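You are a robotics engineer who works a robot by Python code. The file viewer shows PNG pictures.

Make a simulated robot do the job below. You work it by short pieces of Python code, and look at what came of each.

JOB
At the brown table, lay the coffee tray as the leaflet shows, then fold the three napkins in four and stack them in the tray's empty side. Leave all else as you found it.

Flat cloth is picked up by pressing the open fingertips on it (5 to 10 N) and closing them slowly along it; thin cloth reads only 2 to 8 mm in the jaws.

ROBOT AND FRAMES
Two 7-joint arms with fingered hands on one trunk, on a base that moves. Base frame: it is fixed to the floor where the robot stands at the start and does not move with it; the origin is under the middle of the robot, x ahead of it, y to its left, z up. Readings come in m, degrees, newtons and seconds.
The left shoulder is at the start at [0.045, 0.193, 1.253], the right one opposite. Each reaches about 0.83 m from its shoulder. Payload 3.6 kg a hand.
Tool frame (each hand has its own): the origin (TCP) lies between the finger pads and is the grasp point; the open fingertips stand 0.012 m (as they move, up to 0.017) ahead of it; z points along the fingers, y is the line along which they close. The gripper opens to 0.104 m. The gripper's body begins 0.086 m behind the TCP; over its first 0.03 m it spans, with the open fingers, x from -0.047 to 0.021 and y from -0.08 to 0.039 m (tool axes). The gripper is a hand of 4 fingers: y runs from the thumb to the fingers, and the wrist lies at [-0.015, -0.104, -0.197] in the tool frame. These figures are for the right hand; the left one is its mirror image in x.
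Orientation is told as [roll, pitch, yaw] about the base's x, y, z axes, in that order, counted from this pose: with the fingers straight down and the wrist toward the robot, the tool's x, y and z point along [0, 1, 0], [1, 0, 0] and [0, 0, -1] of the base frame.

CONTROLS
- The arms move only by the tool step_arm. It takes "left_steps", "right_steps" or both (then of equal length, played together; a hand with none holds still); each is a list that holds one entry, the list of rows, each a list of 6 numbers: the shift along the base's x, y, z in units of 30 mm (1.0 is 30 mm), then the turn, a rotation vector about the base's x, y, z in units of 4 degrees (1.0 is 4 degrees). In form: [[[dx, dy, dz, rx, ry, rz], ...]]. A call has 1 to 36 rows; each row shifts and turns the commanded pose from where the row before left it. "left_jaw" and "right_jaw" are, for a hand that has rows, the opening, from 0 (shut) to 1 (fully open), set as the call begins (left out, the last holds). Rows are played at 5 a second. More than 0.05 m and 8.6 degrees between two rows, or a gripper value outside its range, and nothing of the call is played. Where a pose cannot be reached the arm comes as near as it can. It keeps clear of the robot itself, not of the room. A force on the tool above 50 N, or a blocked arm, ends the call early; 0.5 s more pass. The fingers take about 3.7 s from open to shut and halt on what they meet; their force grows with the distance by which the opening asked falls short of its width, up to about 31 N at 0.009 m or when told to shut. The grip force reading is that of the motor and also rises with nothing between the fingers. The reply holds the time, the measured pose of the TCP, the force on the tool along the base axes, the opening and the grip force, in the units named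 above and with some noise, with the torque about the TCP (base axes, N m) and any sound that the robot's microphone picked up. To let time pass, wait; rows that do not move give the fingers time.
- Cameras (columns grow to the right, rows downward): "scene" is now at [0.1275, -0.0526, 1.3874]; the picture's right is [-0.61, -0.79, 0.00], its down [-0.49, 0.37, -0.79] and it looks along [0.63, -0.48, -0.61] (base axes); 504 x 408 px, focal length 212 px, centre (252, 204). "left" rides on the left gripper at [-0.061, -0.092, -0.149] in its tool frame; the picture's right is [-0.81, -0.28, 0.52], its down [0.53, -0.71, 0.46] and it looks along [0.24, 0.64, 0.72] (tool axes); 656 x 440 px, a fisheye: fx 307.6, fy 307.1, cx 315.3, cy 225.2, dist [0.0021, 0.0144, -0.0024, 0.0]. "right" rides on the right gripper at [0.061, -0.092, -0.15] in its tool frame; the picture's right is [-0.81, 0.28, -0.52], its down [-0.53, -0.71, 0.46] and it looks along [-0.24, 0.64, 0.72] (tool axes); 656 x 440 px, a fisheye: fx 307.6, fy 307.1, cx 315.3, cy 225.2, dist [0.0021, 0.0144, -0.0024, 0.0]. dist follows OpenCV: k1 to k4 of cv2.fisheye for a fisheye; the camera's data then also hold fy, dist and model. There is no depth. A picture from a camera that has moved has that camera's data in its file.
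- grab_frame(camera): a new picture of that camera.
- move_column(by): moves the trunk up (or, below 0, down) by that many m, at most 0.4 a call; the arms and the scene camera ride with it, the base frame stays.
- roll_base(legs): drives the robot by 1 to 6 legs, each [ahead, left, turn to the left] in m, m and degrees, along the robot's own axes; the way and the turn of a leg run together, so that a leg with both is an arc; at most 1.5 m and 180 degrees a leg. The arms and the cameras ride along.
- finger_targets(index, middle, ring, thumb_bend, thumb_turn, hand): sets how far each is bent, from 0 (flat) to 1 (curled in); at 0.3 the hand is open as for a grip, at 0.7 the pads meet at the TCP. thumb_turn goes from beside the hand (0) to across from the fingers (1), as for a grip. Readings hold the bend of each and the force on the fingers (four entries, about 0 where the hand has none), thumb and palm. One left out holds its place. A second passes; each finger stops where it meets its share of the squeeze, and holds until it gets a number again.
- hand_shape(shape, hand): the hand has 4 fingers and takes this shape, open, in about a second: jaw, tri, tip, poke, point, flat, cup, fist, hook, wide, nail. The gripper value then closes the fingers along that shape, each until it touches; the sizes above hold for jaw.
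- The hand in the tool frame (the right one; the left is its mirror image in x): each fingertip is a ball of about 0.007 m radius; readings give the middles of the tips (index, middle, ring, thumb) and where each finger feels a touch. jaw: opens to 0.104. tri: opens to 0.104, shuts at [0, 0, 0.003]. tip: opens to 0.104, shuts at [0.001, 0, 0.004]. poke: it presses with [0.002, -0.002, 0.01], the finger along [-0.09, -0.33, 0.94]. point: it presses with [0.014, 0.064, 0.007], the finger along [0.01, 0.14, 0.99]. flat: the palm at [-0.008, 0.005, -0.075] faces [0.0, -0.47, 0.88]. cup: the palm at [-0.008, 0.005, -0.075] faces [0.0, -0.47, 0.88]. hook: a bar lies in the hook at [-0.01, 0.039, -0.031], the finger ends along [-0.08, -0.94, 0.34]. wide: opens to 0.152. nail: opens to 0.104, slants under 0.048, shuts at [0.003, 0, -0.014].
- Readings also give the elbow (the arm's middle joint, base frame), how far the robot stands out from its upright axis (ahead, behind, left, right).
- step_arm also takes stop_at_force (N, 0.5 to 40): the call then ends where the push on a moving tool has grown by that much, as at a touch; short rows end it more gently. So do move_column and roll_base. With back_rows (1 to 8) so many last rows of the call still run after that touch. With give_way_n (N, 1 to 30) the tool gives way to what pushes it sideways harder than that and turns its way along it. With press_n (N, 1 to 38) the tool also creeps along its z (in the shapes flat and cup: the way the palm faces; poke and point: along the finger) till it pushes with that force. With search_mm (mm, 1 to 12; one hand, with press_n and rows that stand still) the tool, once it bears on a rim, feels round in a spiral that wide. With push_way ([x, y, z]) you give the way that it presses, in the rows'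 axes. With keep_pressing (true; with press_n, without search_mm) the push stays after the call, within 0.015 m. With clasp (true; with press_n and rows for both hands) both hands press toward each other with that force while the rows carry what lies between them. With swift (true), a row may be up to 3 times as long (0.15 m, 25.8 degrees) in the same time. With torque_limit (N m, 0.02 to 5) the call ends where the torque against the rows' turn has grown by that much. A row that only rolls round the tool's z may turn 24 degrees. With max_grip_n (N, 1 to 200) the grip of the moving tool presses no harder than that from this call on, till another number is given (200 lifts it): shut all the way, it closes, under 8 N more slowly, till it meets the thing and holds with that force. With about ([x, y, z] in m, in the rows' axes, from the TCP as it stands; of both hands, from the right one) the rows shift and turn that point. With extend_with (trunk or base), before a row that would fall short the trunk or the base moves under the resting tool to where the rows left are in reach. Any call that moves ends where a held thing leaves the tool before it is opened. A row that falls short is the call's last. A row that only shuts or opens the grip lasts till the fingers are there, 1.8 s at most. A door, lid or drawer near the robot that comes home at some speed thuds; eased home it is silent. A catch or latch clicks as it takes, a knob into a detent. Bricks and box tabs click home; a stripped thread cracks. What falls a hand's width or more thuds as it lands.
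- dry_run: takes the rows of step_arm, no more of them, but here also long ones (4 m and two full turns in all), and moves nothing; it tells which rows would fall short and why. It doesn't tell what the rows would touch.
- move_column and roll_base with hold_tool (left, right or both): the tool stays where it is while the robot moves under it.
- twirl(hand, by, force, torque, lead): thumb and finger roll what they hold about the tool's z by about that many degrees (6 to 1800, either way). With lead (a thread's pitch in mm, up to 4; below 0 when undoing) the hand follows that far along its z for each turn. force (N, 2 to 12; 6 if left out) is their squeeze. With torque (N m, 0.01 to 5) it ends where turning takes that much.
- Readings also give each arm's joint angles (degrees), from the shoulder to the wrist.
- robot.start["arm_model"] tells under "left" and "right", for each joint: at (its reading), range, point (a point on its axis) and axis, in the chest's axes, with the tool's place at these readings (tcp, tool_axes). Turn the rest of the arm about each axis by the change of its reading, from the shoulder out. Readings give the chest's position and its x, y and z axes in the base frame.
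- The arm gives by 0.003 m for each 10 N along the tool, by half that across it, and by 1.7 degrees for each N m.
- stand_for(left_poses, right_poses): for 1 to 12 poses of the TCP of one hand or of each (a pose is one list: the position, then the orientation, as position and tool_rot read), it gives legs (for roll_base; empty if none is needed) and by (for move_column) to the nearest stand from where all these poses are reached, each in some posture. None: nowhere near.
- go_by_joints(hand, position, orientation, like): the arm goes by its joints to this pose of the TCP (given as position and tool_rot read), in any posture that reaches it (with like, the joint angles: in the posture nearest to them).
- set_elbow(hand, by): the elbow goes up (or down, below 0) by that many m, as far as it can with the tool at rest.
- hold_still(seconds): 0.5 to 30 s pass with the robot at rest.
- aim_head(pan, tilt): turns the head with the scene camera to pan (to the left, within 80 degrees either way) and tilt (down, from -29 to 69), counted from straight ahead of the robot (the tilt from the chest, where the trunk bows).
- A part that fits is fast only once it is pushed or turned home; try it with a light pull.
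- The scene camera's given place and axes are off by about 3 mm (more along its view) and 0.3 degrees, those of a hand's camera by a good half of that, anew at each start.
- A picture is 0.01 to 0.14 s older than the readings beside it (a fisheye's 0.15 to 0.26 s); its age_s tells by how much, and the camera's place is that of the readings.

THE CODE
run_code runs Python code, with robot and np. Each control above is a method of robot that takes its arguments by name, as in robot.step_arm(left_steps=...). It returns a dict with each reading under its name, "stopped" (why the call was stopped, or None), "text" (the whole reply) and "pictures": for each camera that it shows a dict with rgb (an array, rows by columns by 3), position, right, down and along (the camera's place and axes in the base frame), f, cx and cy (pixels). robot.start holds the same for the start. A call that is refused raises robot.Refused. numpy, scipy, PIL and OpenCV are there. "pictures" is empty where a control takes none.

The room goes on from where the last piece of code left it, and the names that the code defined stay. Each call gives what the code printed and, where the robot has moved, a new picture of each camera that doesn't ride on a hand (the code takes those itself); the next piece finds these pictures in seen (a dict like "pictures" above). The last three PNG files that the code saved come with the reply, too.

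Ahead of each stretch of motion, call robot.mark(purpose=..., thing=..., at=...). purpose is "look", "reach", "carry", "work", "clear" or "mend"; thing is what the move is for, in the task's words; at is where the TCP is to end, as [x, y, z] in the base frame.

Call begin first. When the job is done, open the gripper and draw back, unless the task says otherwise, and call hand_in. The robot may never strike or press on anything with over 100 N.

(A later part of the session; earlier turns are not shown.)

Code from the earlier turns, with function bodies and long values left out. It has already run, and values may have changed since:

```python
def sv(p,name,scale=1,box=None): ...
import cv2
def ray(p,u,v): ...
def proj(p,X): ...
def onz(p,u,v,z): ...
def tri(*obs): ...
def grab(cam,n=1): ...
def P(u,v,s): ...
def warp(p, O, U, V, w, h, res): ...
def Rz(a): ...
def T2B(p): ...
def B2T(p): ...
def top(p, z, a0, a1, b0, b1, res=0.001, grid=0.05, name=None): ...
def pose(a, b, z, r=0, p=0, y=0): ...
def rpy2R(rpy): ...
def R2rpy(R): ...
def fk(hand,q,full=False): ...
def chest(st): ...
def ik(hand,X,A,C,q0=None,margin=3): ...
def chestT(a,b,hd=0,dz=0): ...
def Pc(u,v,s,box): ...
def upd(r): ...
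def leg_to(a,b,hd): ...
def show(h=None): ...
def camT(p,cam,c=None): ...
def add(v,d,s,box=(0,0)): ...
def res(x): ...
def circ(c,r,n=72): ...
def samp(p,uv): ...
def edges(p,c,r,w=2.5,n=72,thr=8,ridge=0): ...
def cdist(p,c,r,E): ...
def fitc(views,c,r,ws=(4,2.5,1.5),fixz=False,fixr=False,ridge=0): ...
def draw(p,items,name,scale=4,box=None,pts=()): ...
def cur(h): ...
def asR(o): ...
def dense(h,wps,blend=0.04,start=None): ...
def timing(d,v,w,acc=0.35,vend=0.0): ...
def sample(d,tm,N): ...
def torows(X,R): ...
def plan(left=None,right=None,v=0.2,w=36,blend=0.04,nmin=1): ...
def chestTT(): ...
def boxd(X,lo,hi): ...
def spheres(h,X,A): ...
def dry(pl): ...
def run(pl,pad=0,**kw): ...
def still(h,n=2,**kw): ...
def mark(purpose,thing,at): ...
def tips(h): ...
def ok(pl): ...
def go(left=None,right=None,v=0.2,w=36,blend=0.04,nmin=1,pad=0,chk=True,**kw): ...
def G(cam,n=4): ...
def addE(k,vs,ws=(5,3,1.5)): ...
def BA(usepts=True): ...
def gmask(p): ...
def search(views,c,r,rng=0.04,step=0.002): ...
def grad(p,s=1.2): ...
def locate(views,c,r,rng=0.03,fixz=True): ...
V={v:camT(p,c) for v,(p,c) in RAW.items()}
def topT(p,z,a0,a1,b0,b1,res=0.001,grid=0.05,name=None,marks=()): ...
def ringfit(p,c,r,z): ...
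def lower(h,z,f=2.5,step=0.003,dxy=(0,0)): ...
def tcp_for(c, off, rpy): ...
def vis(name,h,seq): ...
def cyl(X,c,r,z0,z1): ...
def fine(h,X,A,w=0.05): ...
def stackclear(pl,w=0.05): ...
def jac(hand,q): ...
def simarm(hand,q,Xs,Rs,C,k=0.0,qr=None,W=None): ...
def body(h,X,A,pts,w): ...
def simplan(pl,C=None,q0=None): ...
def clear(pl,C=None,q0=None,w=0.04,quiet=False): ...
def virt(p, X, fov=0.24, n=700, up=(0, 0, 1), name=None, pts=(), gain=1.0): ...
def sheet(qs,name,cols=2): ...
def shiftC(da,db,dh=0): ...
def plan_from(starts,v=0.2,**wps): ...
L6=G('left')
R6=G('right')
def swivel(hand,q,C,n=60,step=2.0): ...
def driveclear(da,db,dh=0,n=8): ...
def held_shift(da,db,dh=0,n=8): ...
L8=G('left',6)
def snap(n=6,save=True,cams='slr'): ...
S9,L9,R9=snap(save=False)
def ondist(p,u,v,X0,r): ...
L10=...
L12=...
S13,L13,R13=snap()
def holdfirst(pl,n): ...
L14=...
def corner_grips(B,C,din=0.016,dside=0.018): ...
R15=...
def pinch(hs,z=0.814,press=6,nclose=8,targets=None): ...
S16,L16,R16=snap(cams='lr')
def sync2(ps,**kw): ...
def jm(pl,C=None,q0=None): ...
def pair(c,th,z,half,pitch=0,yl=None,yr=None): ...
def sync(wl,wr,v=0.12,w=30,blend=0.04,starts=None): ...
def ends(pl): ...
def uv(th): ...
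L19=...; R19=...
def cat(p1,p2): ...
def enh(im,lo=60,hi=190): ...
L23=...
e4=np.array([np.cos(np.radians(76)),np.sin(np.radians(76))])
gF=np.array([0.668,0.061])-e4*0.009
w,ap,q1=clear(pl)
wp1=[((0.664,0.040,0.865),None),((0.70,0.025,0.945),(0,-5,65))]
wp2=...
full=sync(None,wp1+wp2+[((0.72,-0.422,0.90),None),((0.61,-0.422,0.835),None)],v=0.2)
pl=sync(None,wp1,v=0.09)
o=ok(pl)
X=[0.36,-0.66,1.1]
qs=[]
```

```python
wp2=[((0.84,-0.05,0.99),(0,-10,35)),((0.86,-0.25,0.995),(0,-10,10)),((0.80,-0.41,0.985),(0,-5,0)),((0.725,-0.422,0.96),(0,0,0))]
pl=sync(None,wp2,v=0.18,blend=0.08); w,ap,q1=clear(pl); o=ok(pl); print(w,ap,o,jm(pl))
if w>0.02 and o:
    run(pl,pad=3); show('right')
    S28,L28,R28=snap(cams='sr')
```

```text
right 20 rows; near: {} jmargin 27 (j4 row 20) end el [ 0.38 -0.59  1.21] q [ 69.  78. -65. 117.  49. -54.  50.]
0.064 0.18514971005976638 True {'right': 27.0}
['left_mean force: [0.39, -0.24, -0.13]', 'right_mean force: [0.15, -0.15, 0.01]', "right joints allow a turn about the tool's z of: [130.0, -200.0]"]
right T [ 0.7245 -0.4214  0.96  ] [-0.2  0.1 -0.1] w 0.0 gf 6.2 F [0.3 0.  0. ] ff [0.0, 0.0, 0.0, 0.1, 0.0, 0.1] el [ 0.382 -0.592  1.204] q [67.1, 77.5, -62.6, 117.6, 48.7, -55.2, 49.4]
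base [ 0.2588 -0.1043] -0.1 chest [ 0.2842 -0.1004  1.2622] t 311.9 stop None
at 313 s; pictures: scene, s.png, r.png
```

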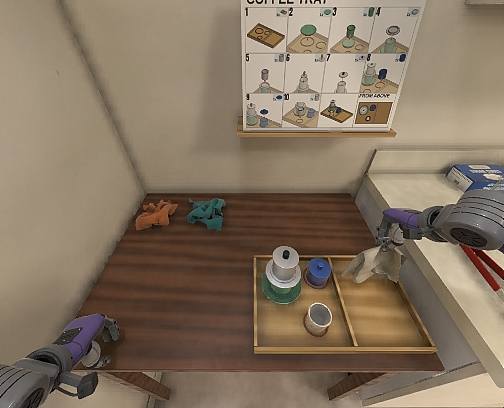

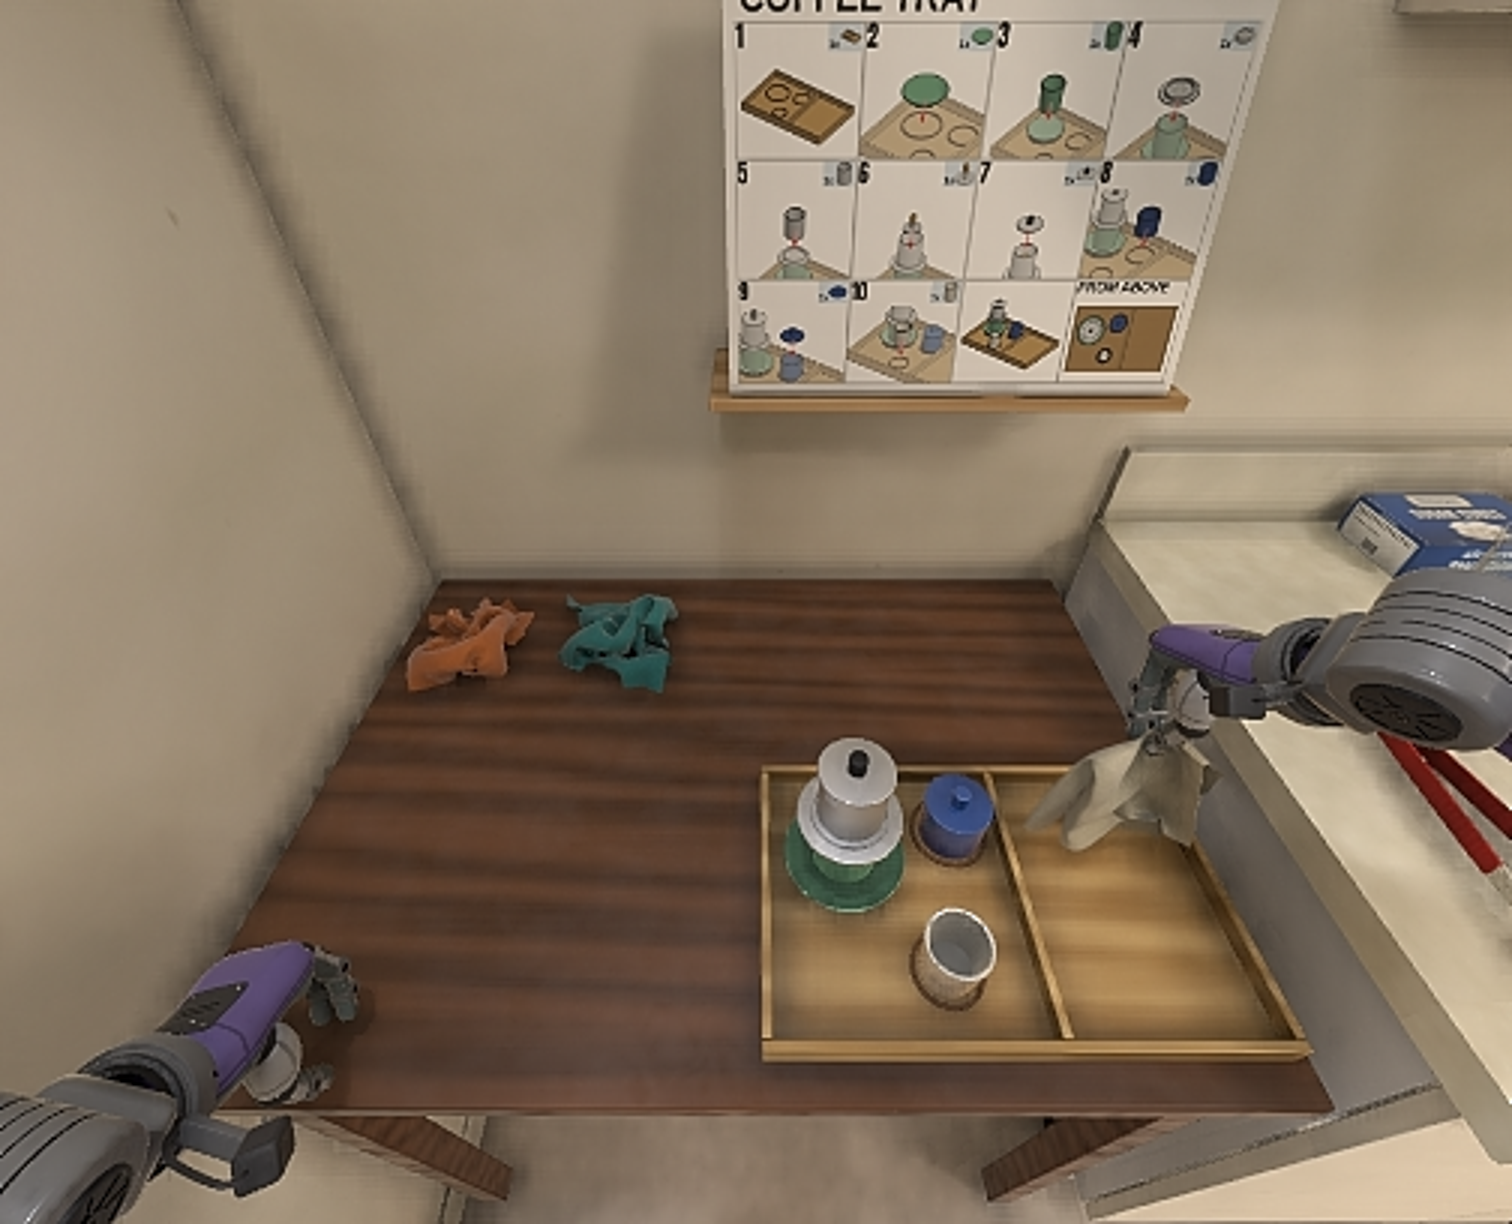

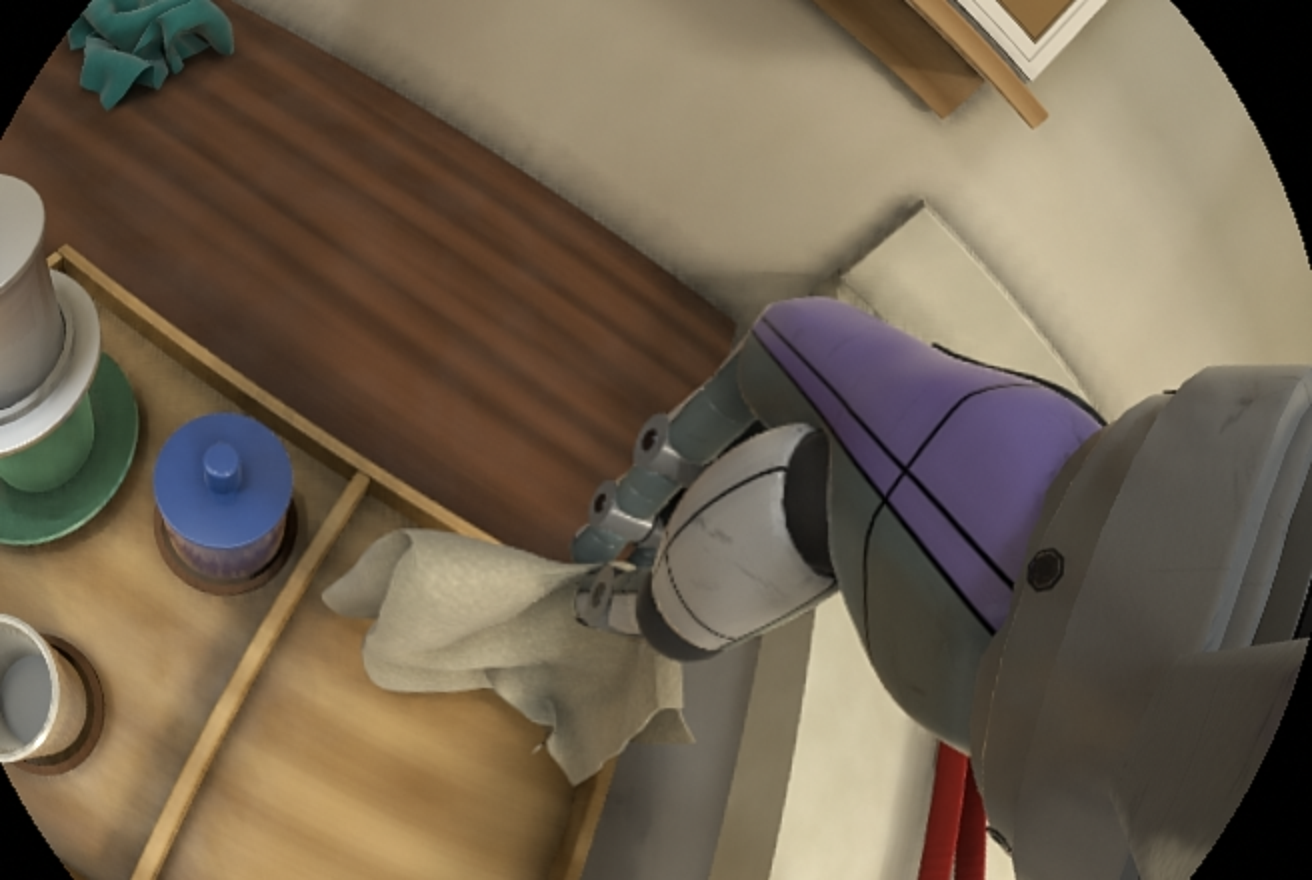

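```python
for s,r in (((1027,825),(323,597)),((1070,850),(375,685)),((1185,846),(575,785)),((1218,778),(693,742))):
    X,e_=tri((S28,*P(*s,3)),(R28,*P(*r,2))); print(X.round(3),e_,(X-cur('right')[0]).round(3))
X=[0.72,-0.43,0.89]
sheet([virt(S28,X,0.22,700,gain=1.1),virt(R28,X,0.22,700,gain=1.2)],'v.png',2)
```

```text
[ 0.703 -0.347  0.847] [0.0001, 0.0001] [-0.021  0.075 -0.113]
[ 0.684 -0.384  0.836] [0.0009, 0.0009] [-0.041  0.038 -0.124]
[ 0.678 -0.478  0.855] [0.0019, 0.0019] [-0.046 -0.057 -0.105]
[ 0.691 -0.472  0.943] [0.0023, 0.0023] [-0.034 -0.051 -0.017]
at 313 s; pictures: v.png
```

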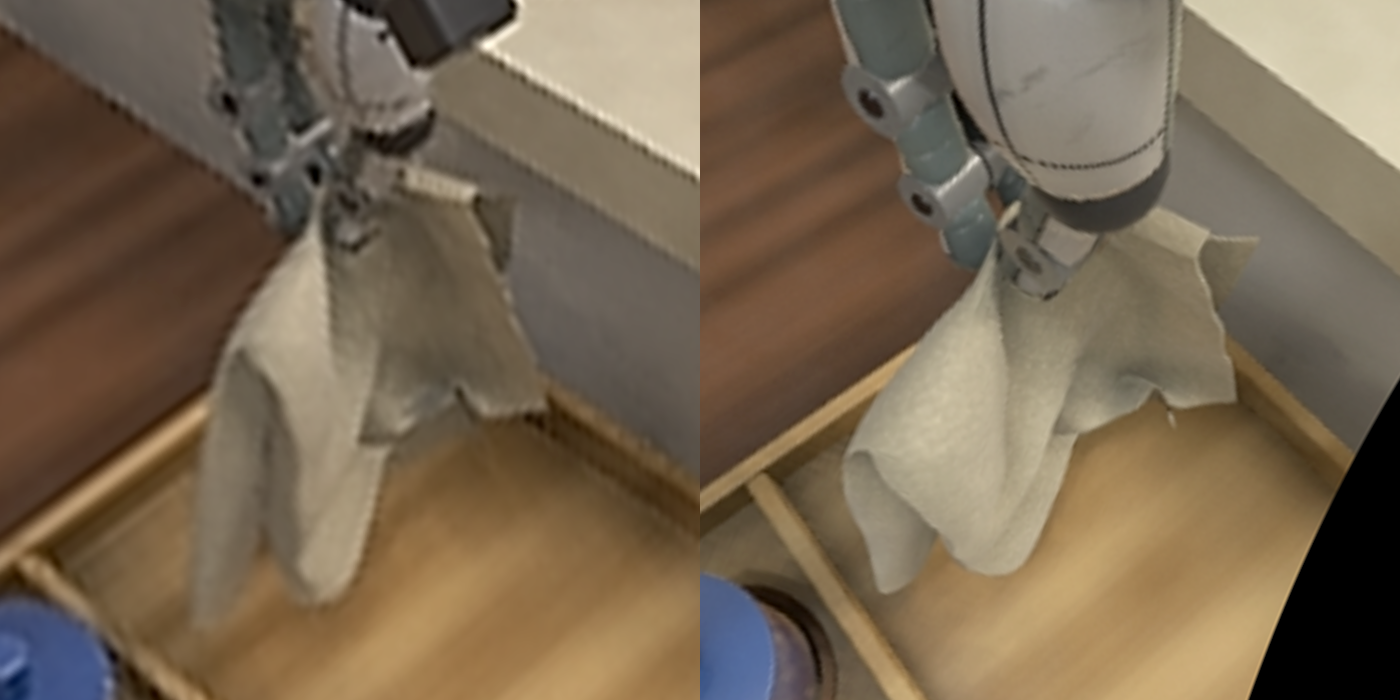

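```python
bT=-0.431
pl=sync(None,[((0.618,bT,0.955),None),((0.622,bT,0.925),None),((0.665,bT,0.875),None),((0.703,bT,0.836),(0,5,0))],v=0.10,blend=0.02)
w,ap,q1=clear(pl); o=ok(pl); print(w,ap,o,jm(pl))
if w>0.015 and o and jm(pl)['right']>3:
    run(pl,pad=2); show('right')
    S29,L29,R29=snap(cams='sr')
    X=[0.66,-0.43,0.82]
    sheet([virt(S29,X,0.26,700,gain=1.1),virt(R29,X,0.26,700,gain=1.2)],'v.png',2)
```

```text
right 15 rows; near: {'tray': (0.022, 15, 'fing')} jmargin 9 (j4 row 6) end el [ 0.39 -0.58  1.17] q [ 60.  71. -73. 106.  39. -43.  53.]
0.022 0.2611859360912587 True {'right': 9.0}
['left_mean force: [0.01, -0.03, -0.17]', 'right_mean force: [0.13, -0.23, 0.23]', "right joints allow a turn about the tool's z of: [150.0, -20.0]"]
right T [ 0.7033 -0.4308  0.8358] [0.1 4.9 0. ] w 0.0 gf 5.8 F [ 0.1 -0.1  0.4] ff [0.0, 0.0, 0.0, 0.0, 0.0, 0.0] el [ 0.394 -0.581  1.17 ] q [62.6, 71.9, -75.5, 106.0, 39.0, -42.7, 54.3]
base [ 0.2588 -0.1043] -0.1 chest [ 0.2848 -0.1004  1.2609] t 316.4 stop None
at 316 s; pictures: scene, s.png, r.png, v.png
```

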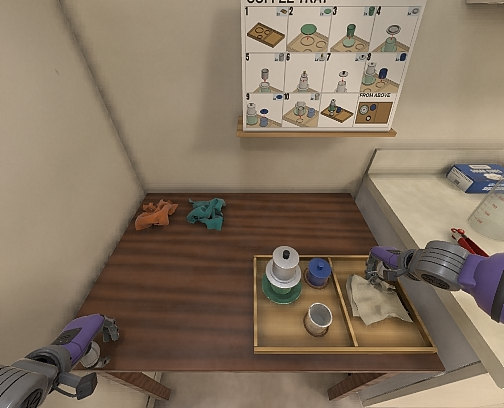

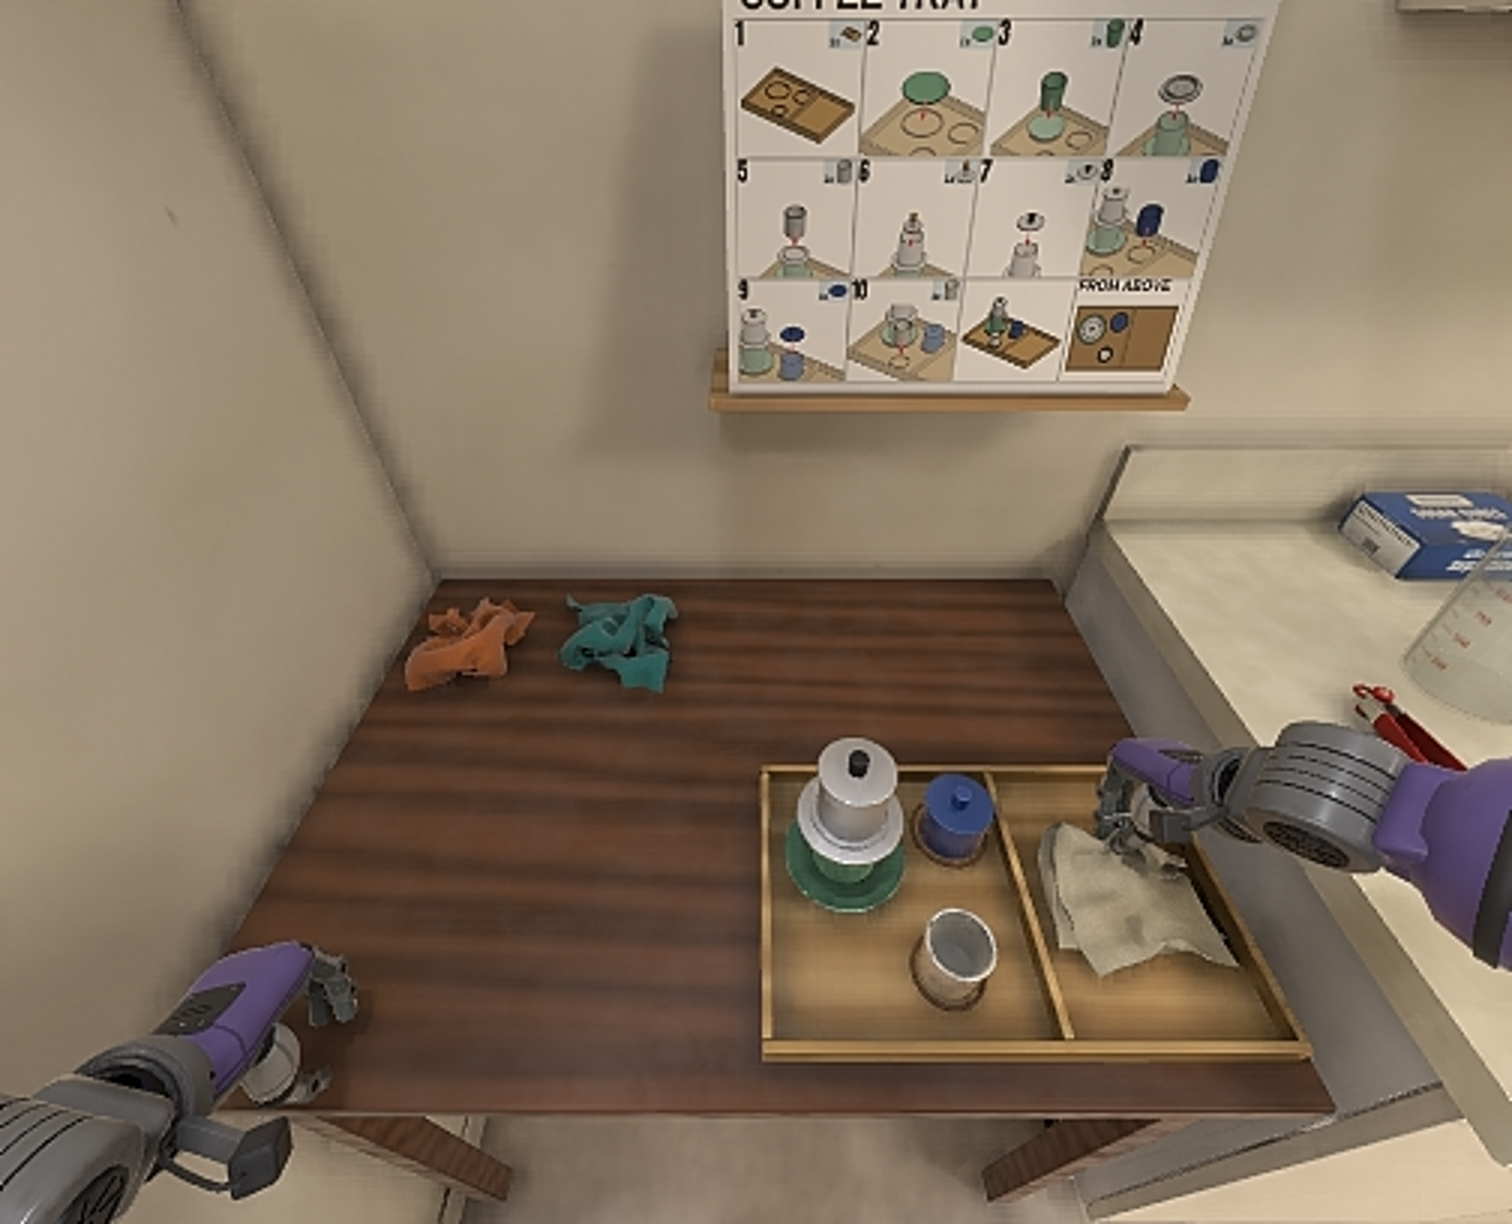

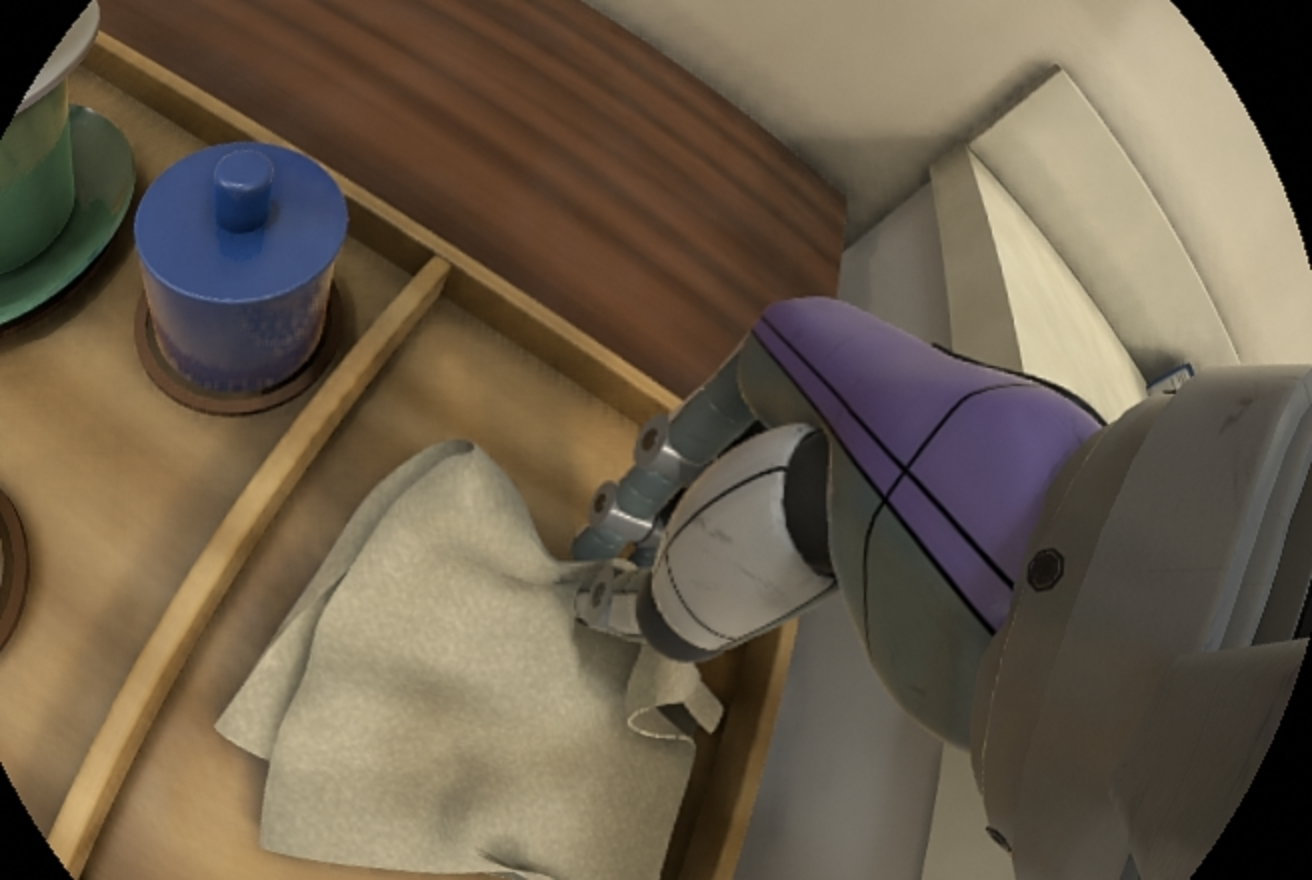

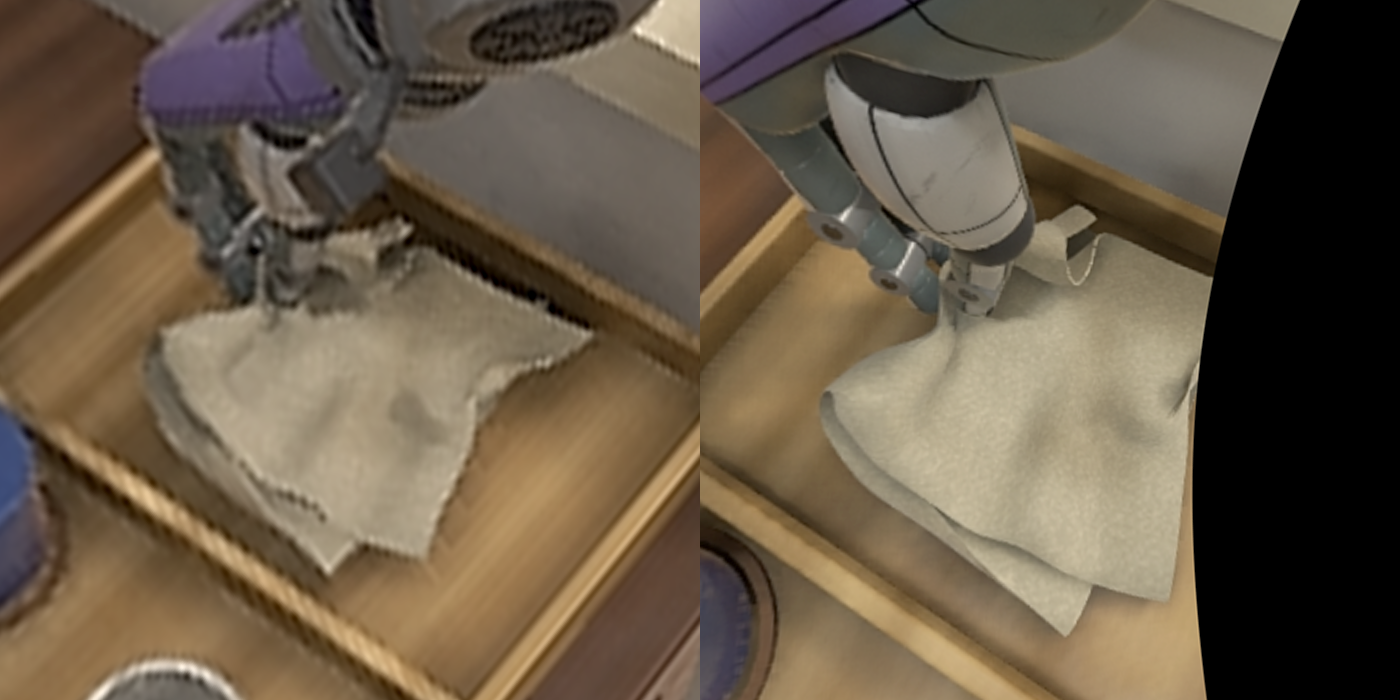

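```python
run(sync(None,[((0.706,bT,0.829),None)],v=0.04))
pl=sync(None,[((0.718,bT,0.845),(0,3,0)),((0.735,-0.425,0.93),(0,0,0))],v=0.10,blend=0.02); pl=holdfirst(pl,4)
w,ap,q1=clear(pl); o=ok(pl); print(w,ap,o,jm(pl))
if w>0.003 and o:
    mark('clear','folded beige napkin',(0.735,-0.425,0.93))
    run(pl,pad=3,right_jaw=0.34); show('right')
    S30,L30,R30=snap(cams='s')
    X=[0.66,-0.43,0.82]
    sheet([virt(S30,X,0.26,700,gain=1.1),virt(R30,X,0.26,700,gain=1.2)],'v.png',2)
    sheet([enh(topT(p,0.82,0.52,0.79,-0.53,-0.31,res=0.0004,grid=0.02),40,210) for p in (S30,R30)],'w.png',2)
```

```text
["right joints allow a turn about the tool's z of: [150.0, -20.0]"]
right 11 rows; near: {'tray': (0.015, 4, 'fing')} jmargin 31 (j4 row 11) end el [ 0.39 -0.59  1.2 ] q [ 71.  76. -71. 113.  46. -50.  51.]
0.015 0.2611859360912586 True {'right': 31.0}
['left_mean force: [0.0, 0.0, -0.16]', 'right_mean force: [0.15, -0.02, 0.04]', "right joints allow a turn about the tool's z of: [140.0, -190.0]"]
right T [ 0.7343 -0.4247  0.9296] [0.  0.4 0.1] w 0.0354 gf 0.0 F [0.3 0.1 0.1] ff [0.0, 0.1, 0.1, 0.0, 0.0, 0.0] el [ 0.392 -0.588  1.196] q [69.6, 75.3, -69.1, 112.9, 46.5, -50.8, 50.0]
base [ 0.2588 -0.1043] -0.1 chest [ 0.2848 -0.1004  1.2609] t 320.9 stop None
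at 321 s; pictures: scene, s.png, v.png, w.png
```

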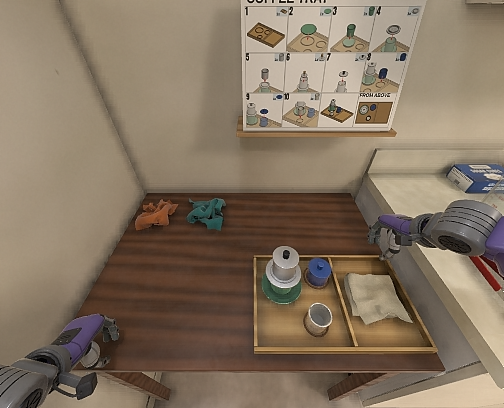

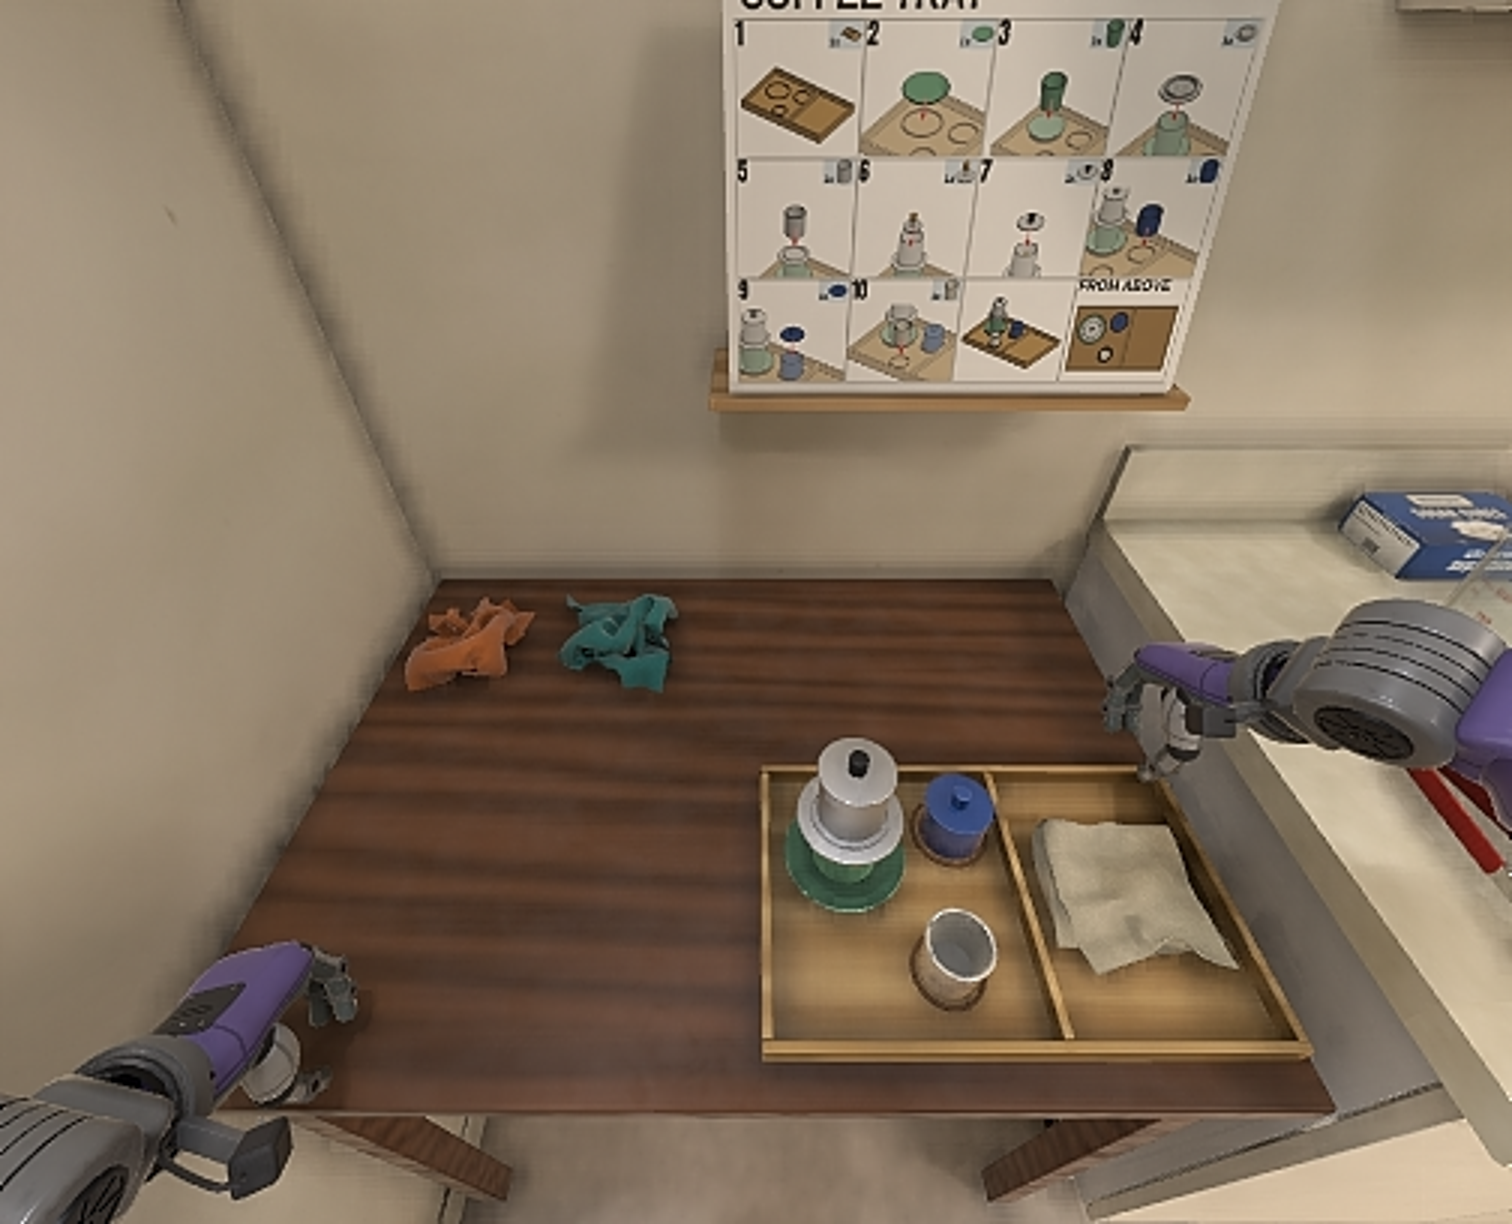

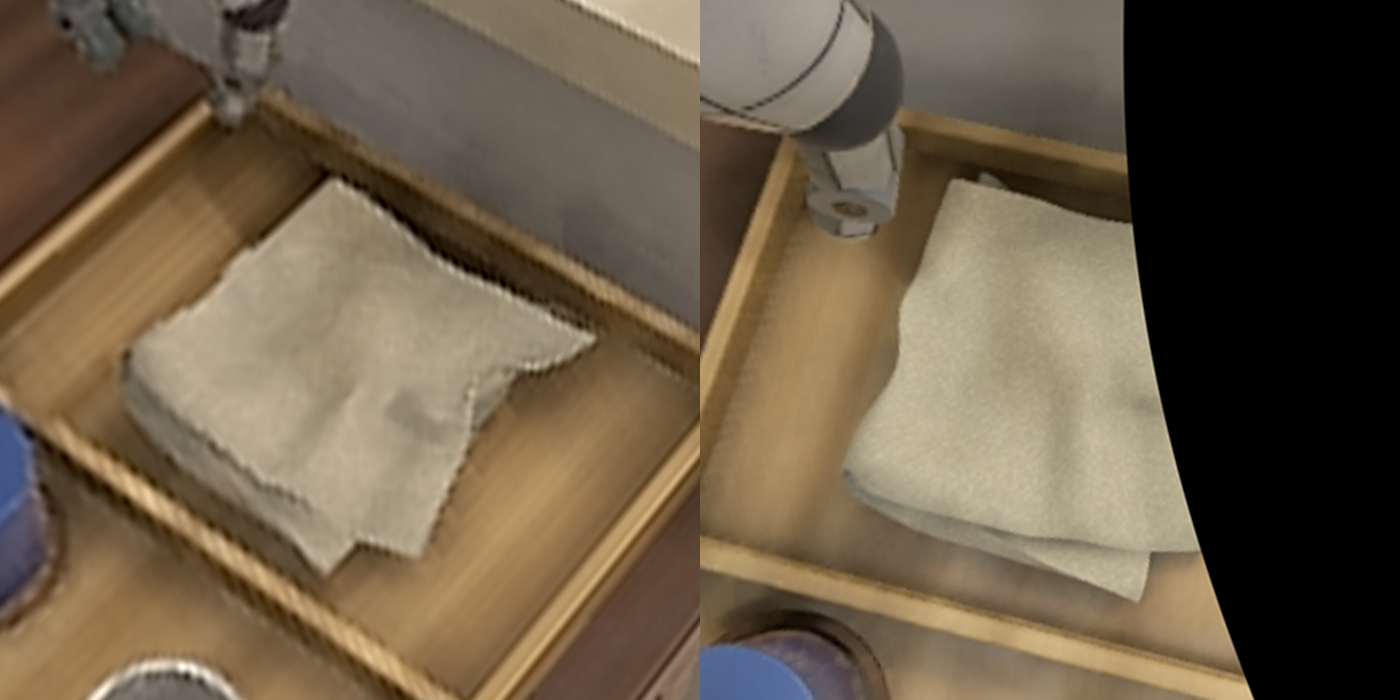

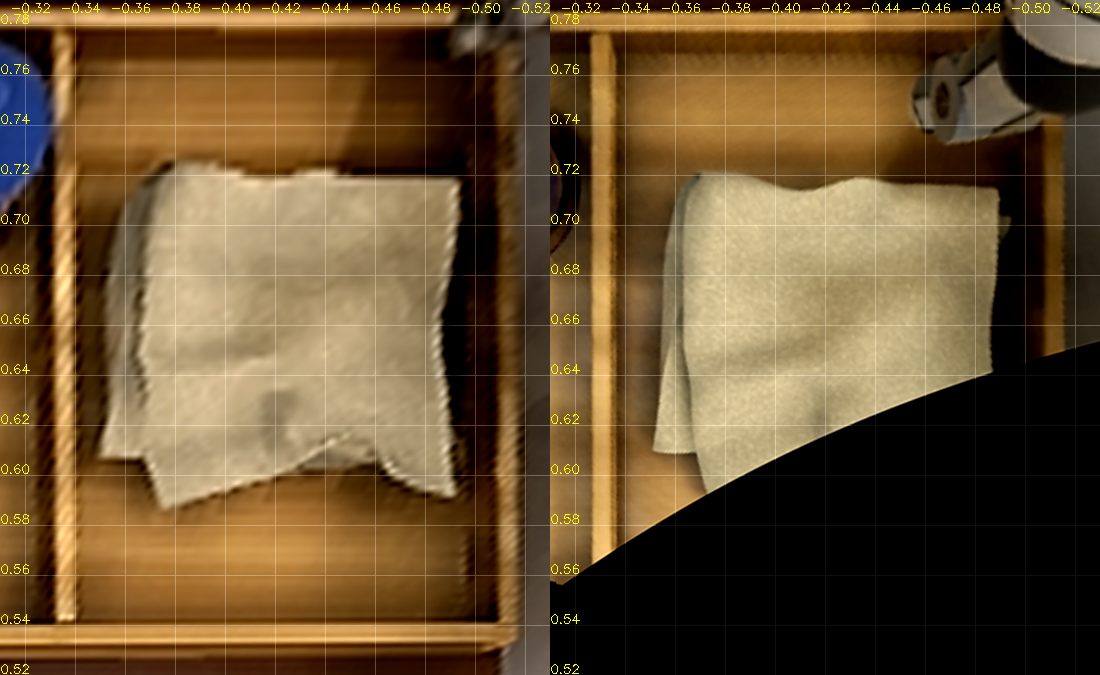

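```python
X=[0.995,0.075,0.82]
sheet([virt(p,X,0.24,600,gain=1.4) for p in (S30,L9,L14,R15,R16,R28)],'v.png',3)
X=[1.0,0.27,0.82]
sheet([virt(p,X,0.24,600,gain=1.4) for p in (S30,R9,R13,L8,L12,L23)],'w.png',3)
```

```text
at 321 s; pictures: v.png, w.png
```

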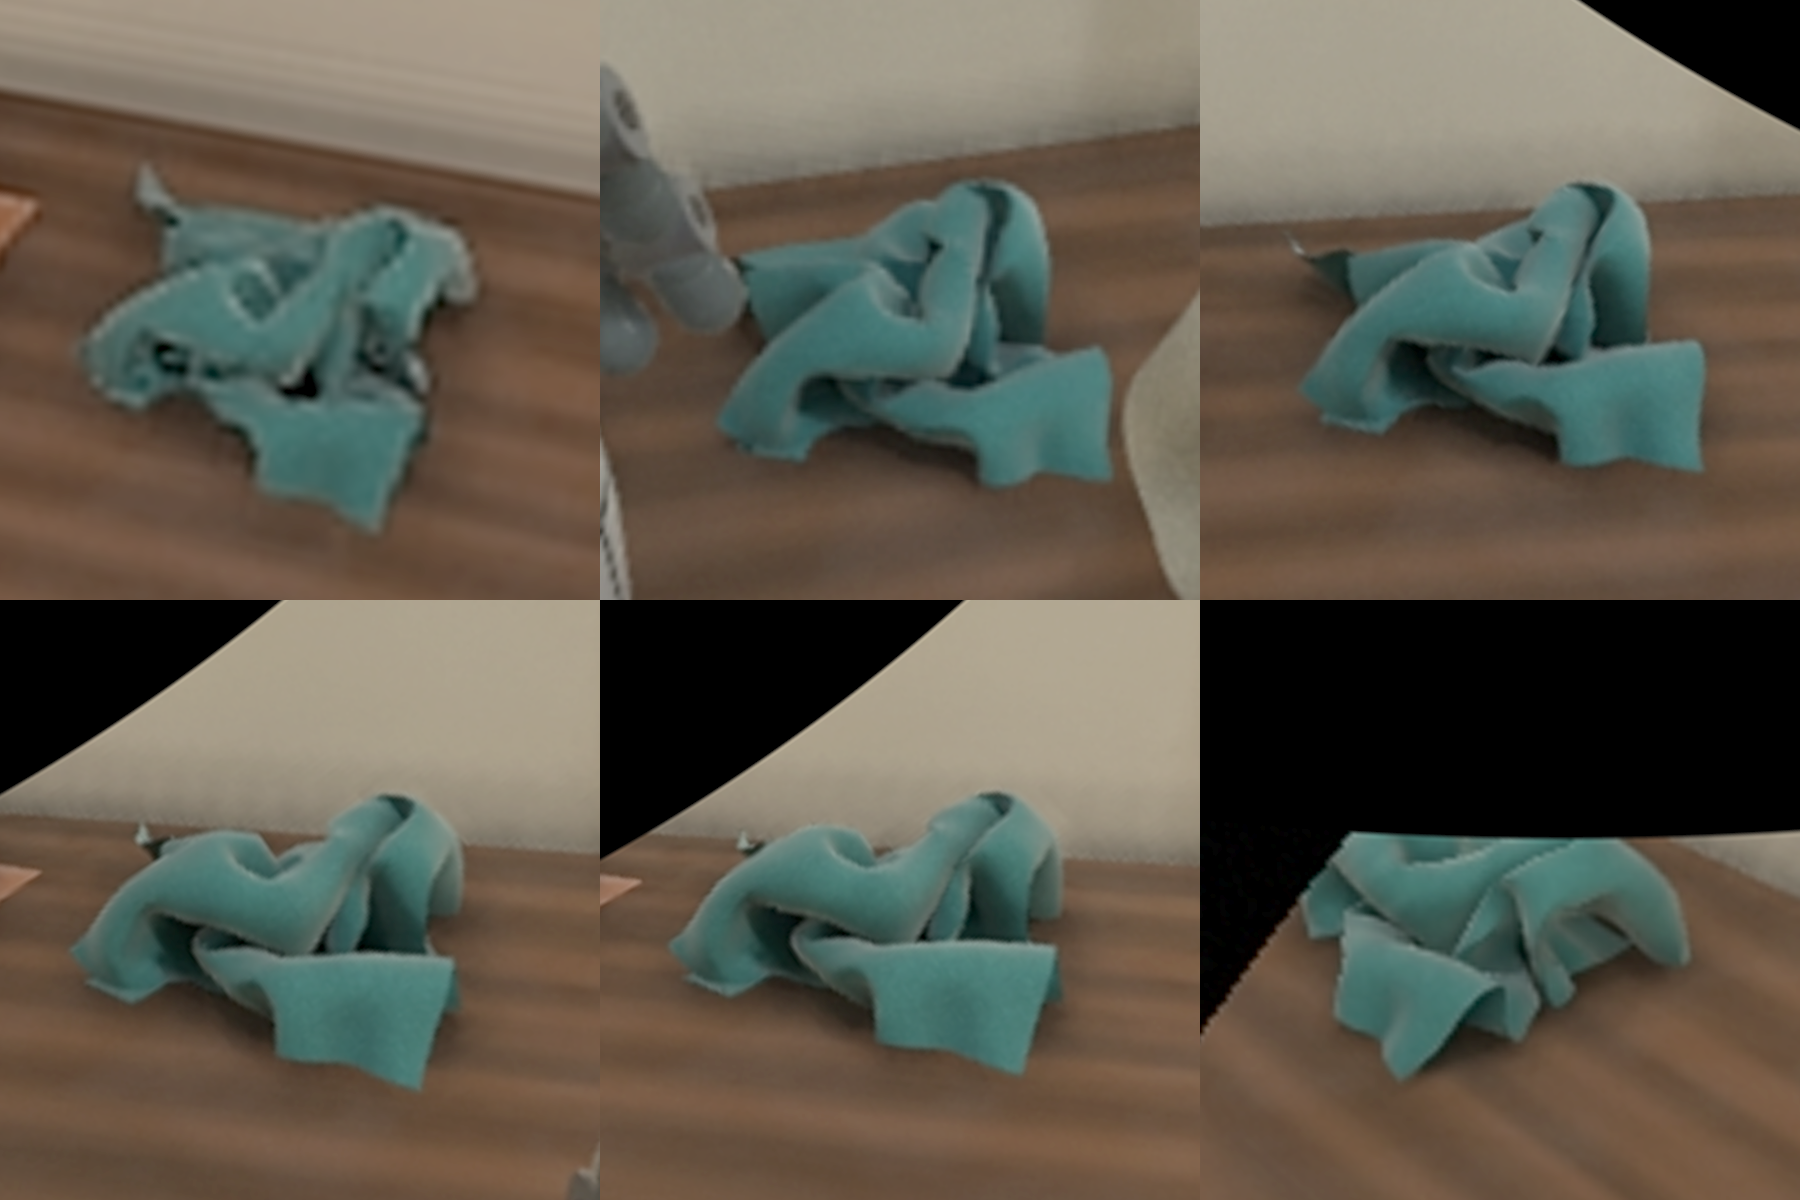

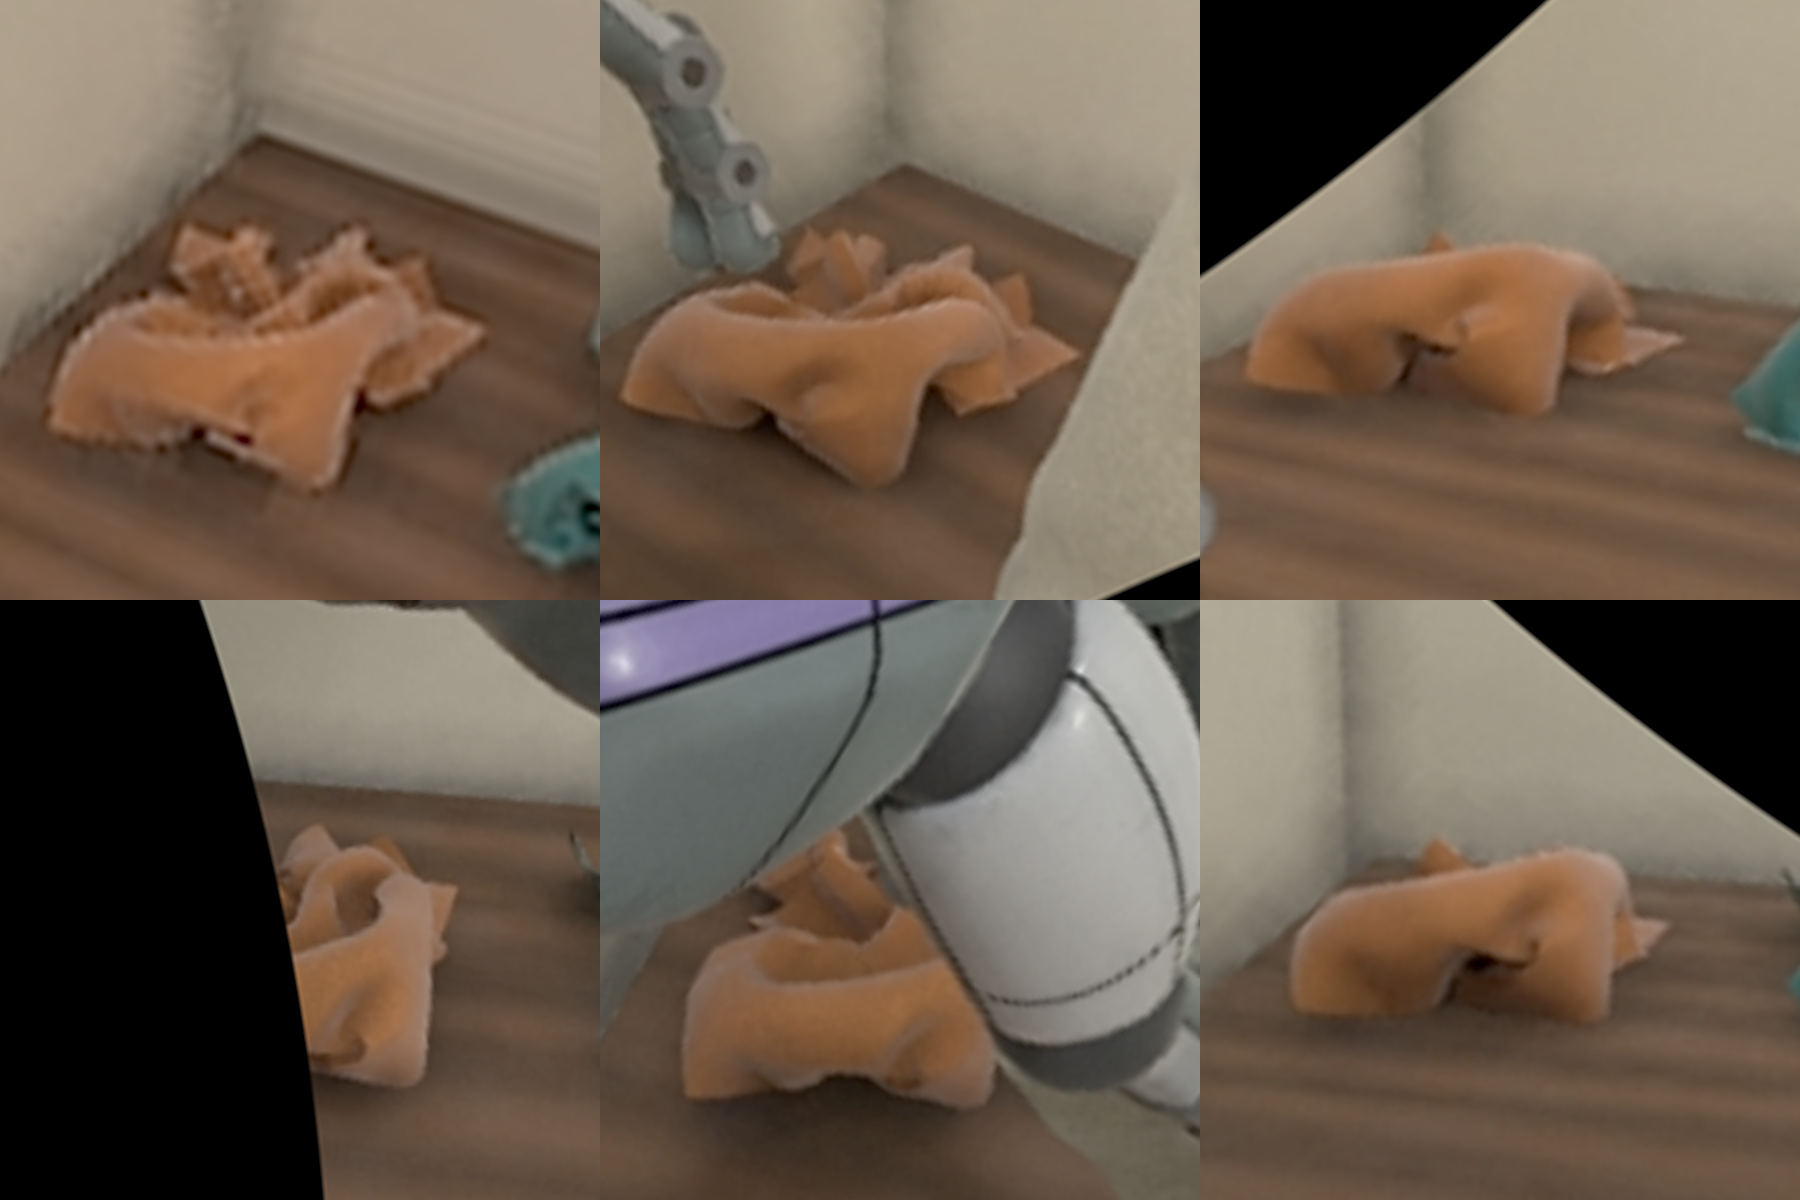

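```python
X=[0.995,0.075,0.82]
qs=[virt(p,X,0.24,600,gain=1.4) for p in (S30,L9,L14,R15,R16,R28)]
print('NR',tri((qs[0],376,532),(qs[1],511,477),(qs[2],502,470),(qs[3],420,490),(qs[5],202,481)))
print('arch top',tri((qs[1],500,347),(qs[2],500,343),(qs[3],452,358),(qs[5],297,388)))
print('hem left',tri((qs[1],385,486),(qs[2],362,464),(qs[3],277,456),(qs[5],135,418)))
print('NL a',tri((qs[1],205,459),(qs[2],184,434),(qs[3],135,402),(qs[4],130,396)))
print('NL b',tri((qs[1],140,447),(qs[2],120,419),(qs[3],88,382),(qs[4],85,378)))
print('NL c',tri((qs[1],118,428),(qs[2],99,390),(qs[3],72,352),(qs[4],70,347)))
X=[0.965,0.13,0.812]
sheet([virt(p,X,0.10,600,gain=1.5) for p in (L9,L13,L16,R16,L19,R19)],'v.png',3)
```

```text
NR (array([0.9025, 0.018 , 0.8016]), [0.0016, 0.0007, 0.001, 0.0006, 0.0009])
arch top (array([0.9405, 0.0111, 0.8291]), [0.001, 0.0015, 0.0011, 0.0005])
hem left (array([0.9072, 0.0648, 0.8048]), [0.0004, 0.0009, 0.0008, 0.0007])
NL a (array([0.9346, 0.1244, 0.803 ]), [0.0006, 0.0006, 0.0005, 0.0011])
NL b (array([0.9465, 0.1469, 0.8024]), [0.0005, 0.0007, 0.0006, 0.0008])
NL c (array([0.9487, 0.1534, 0.8134]), [0.0006, 0.0014, 0.0006, 0.0003])
at 321 s; pictures: v.png
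```

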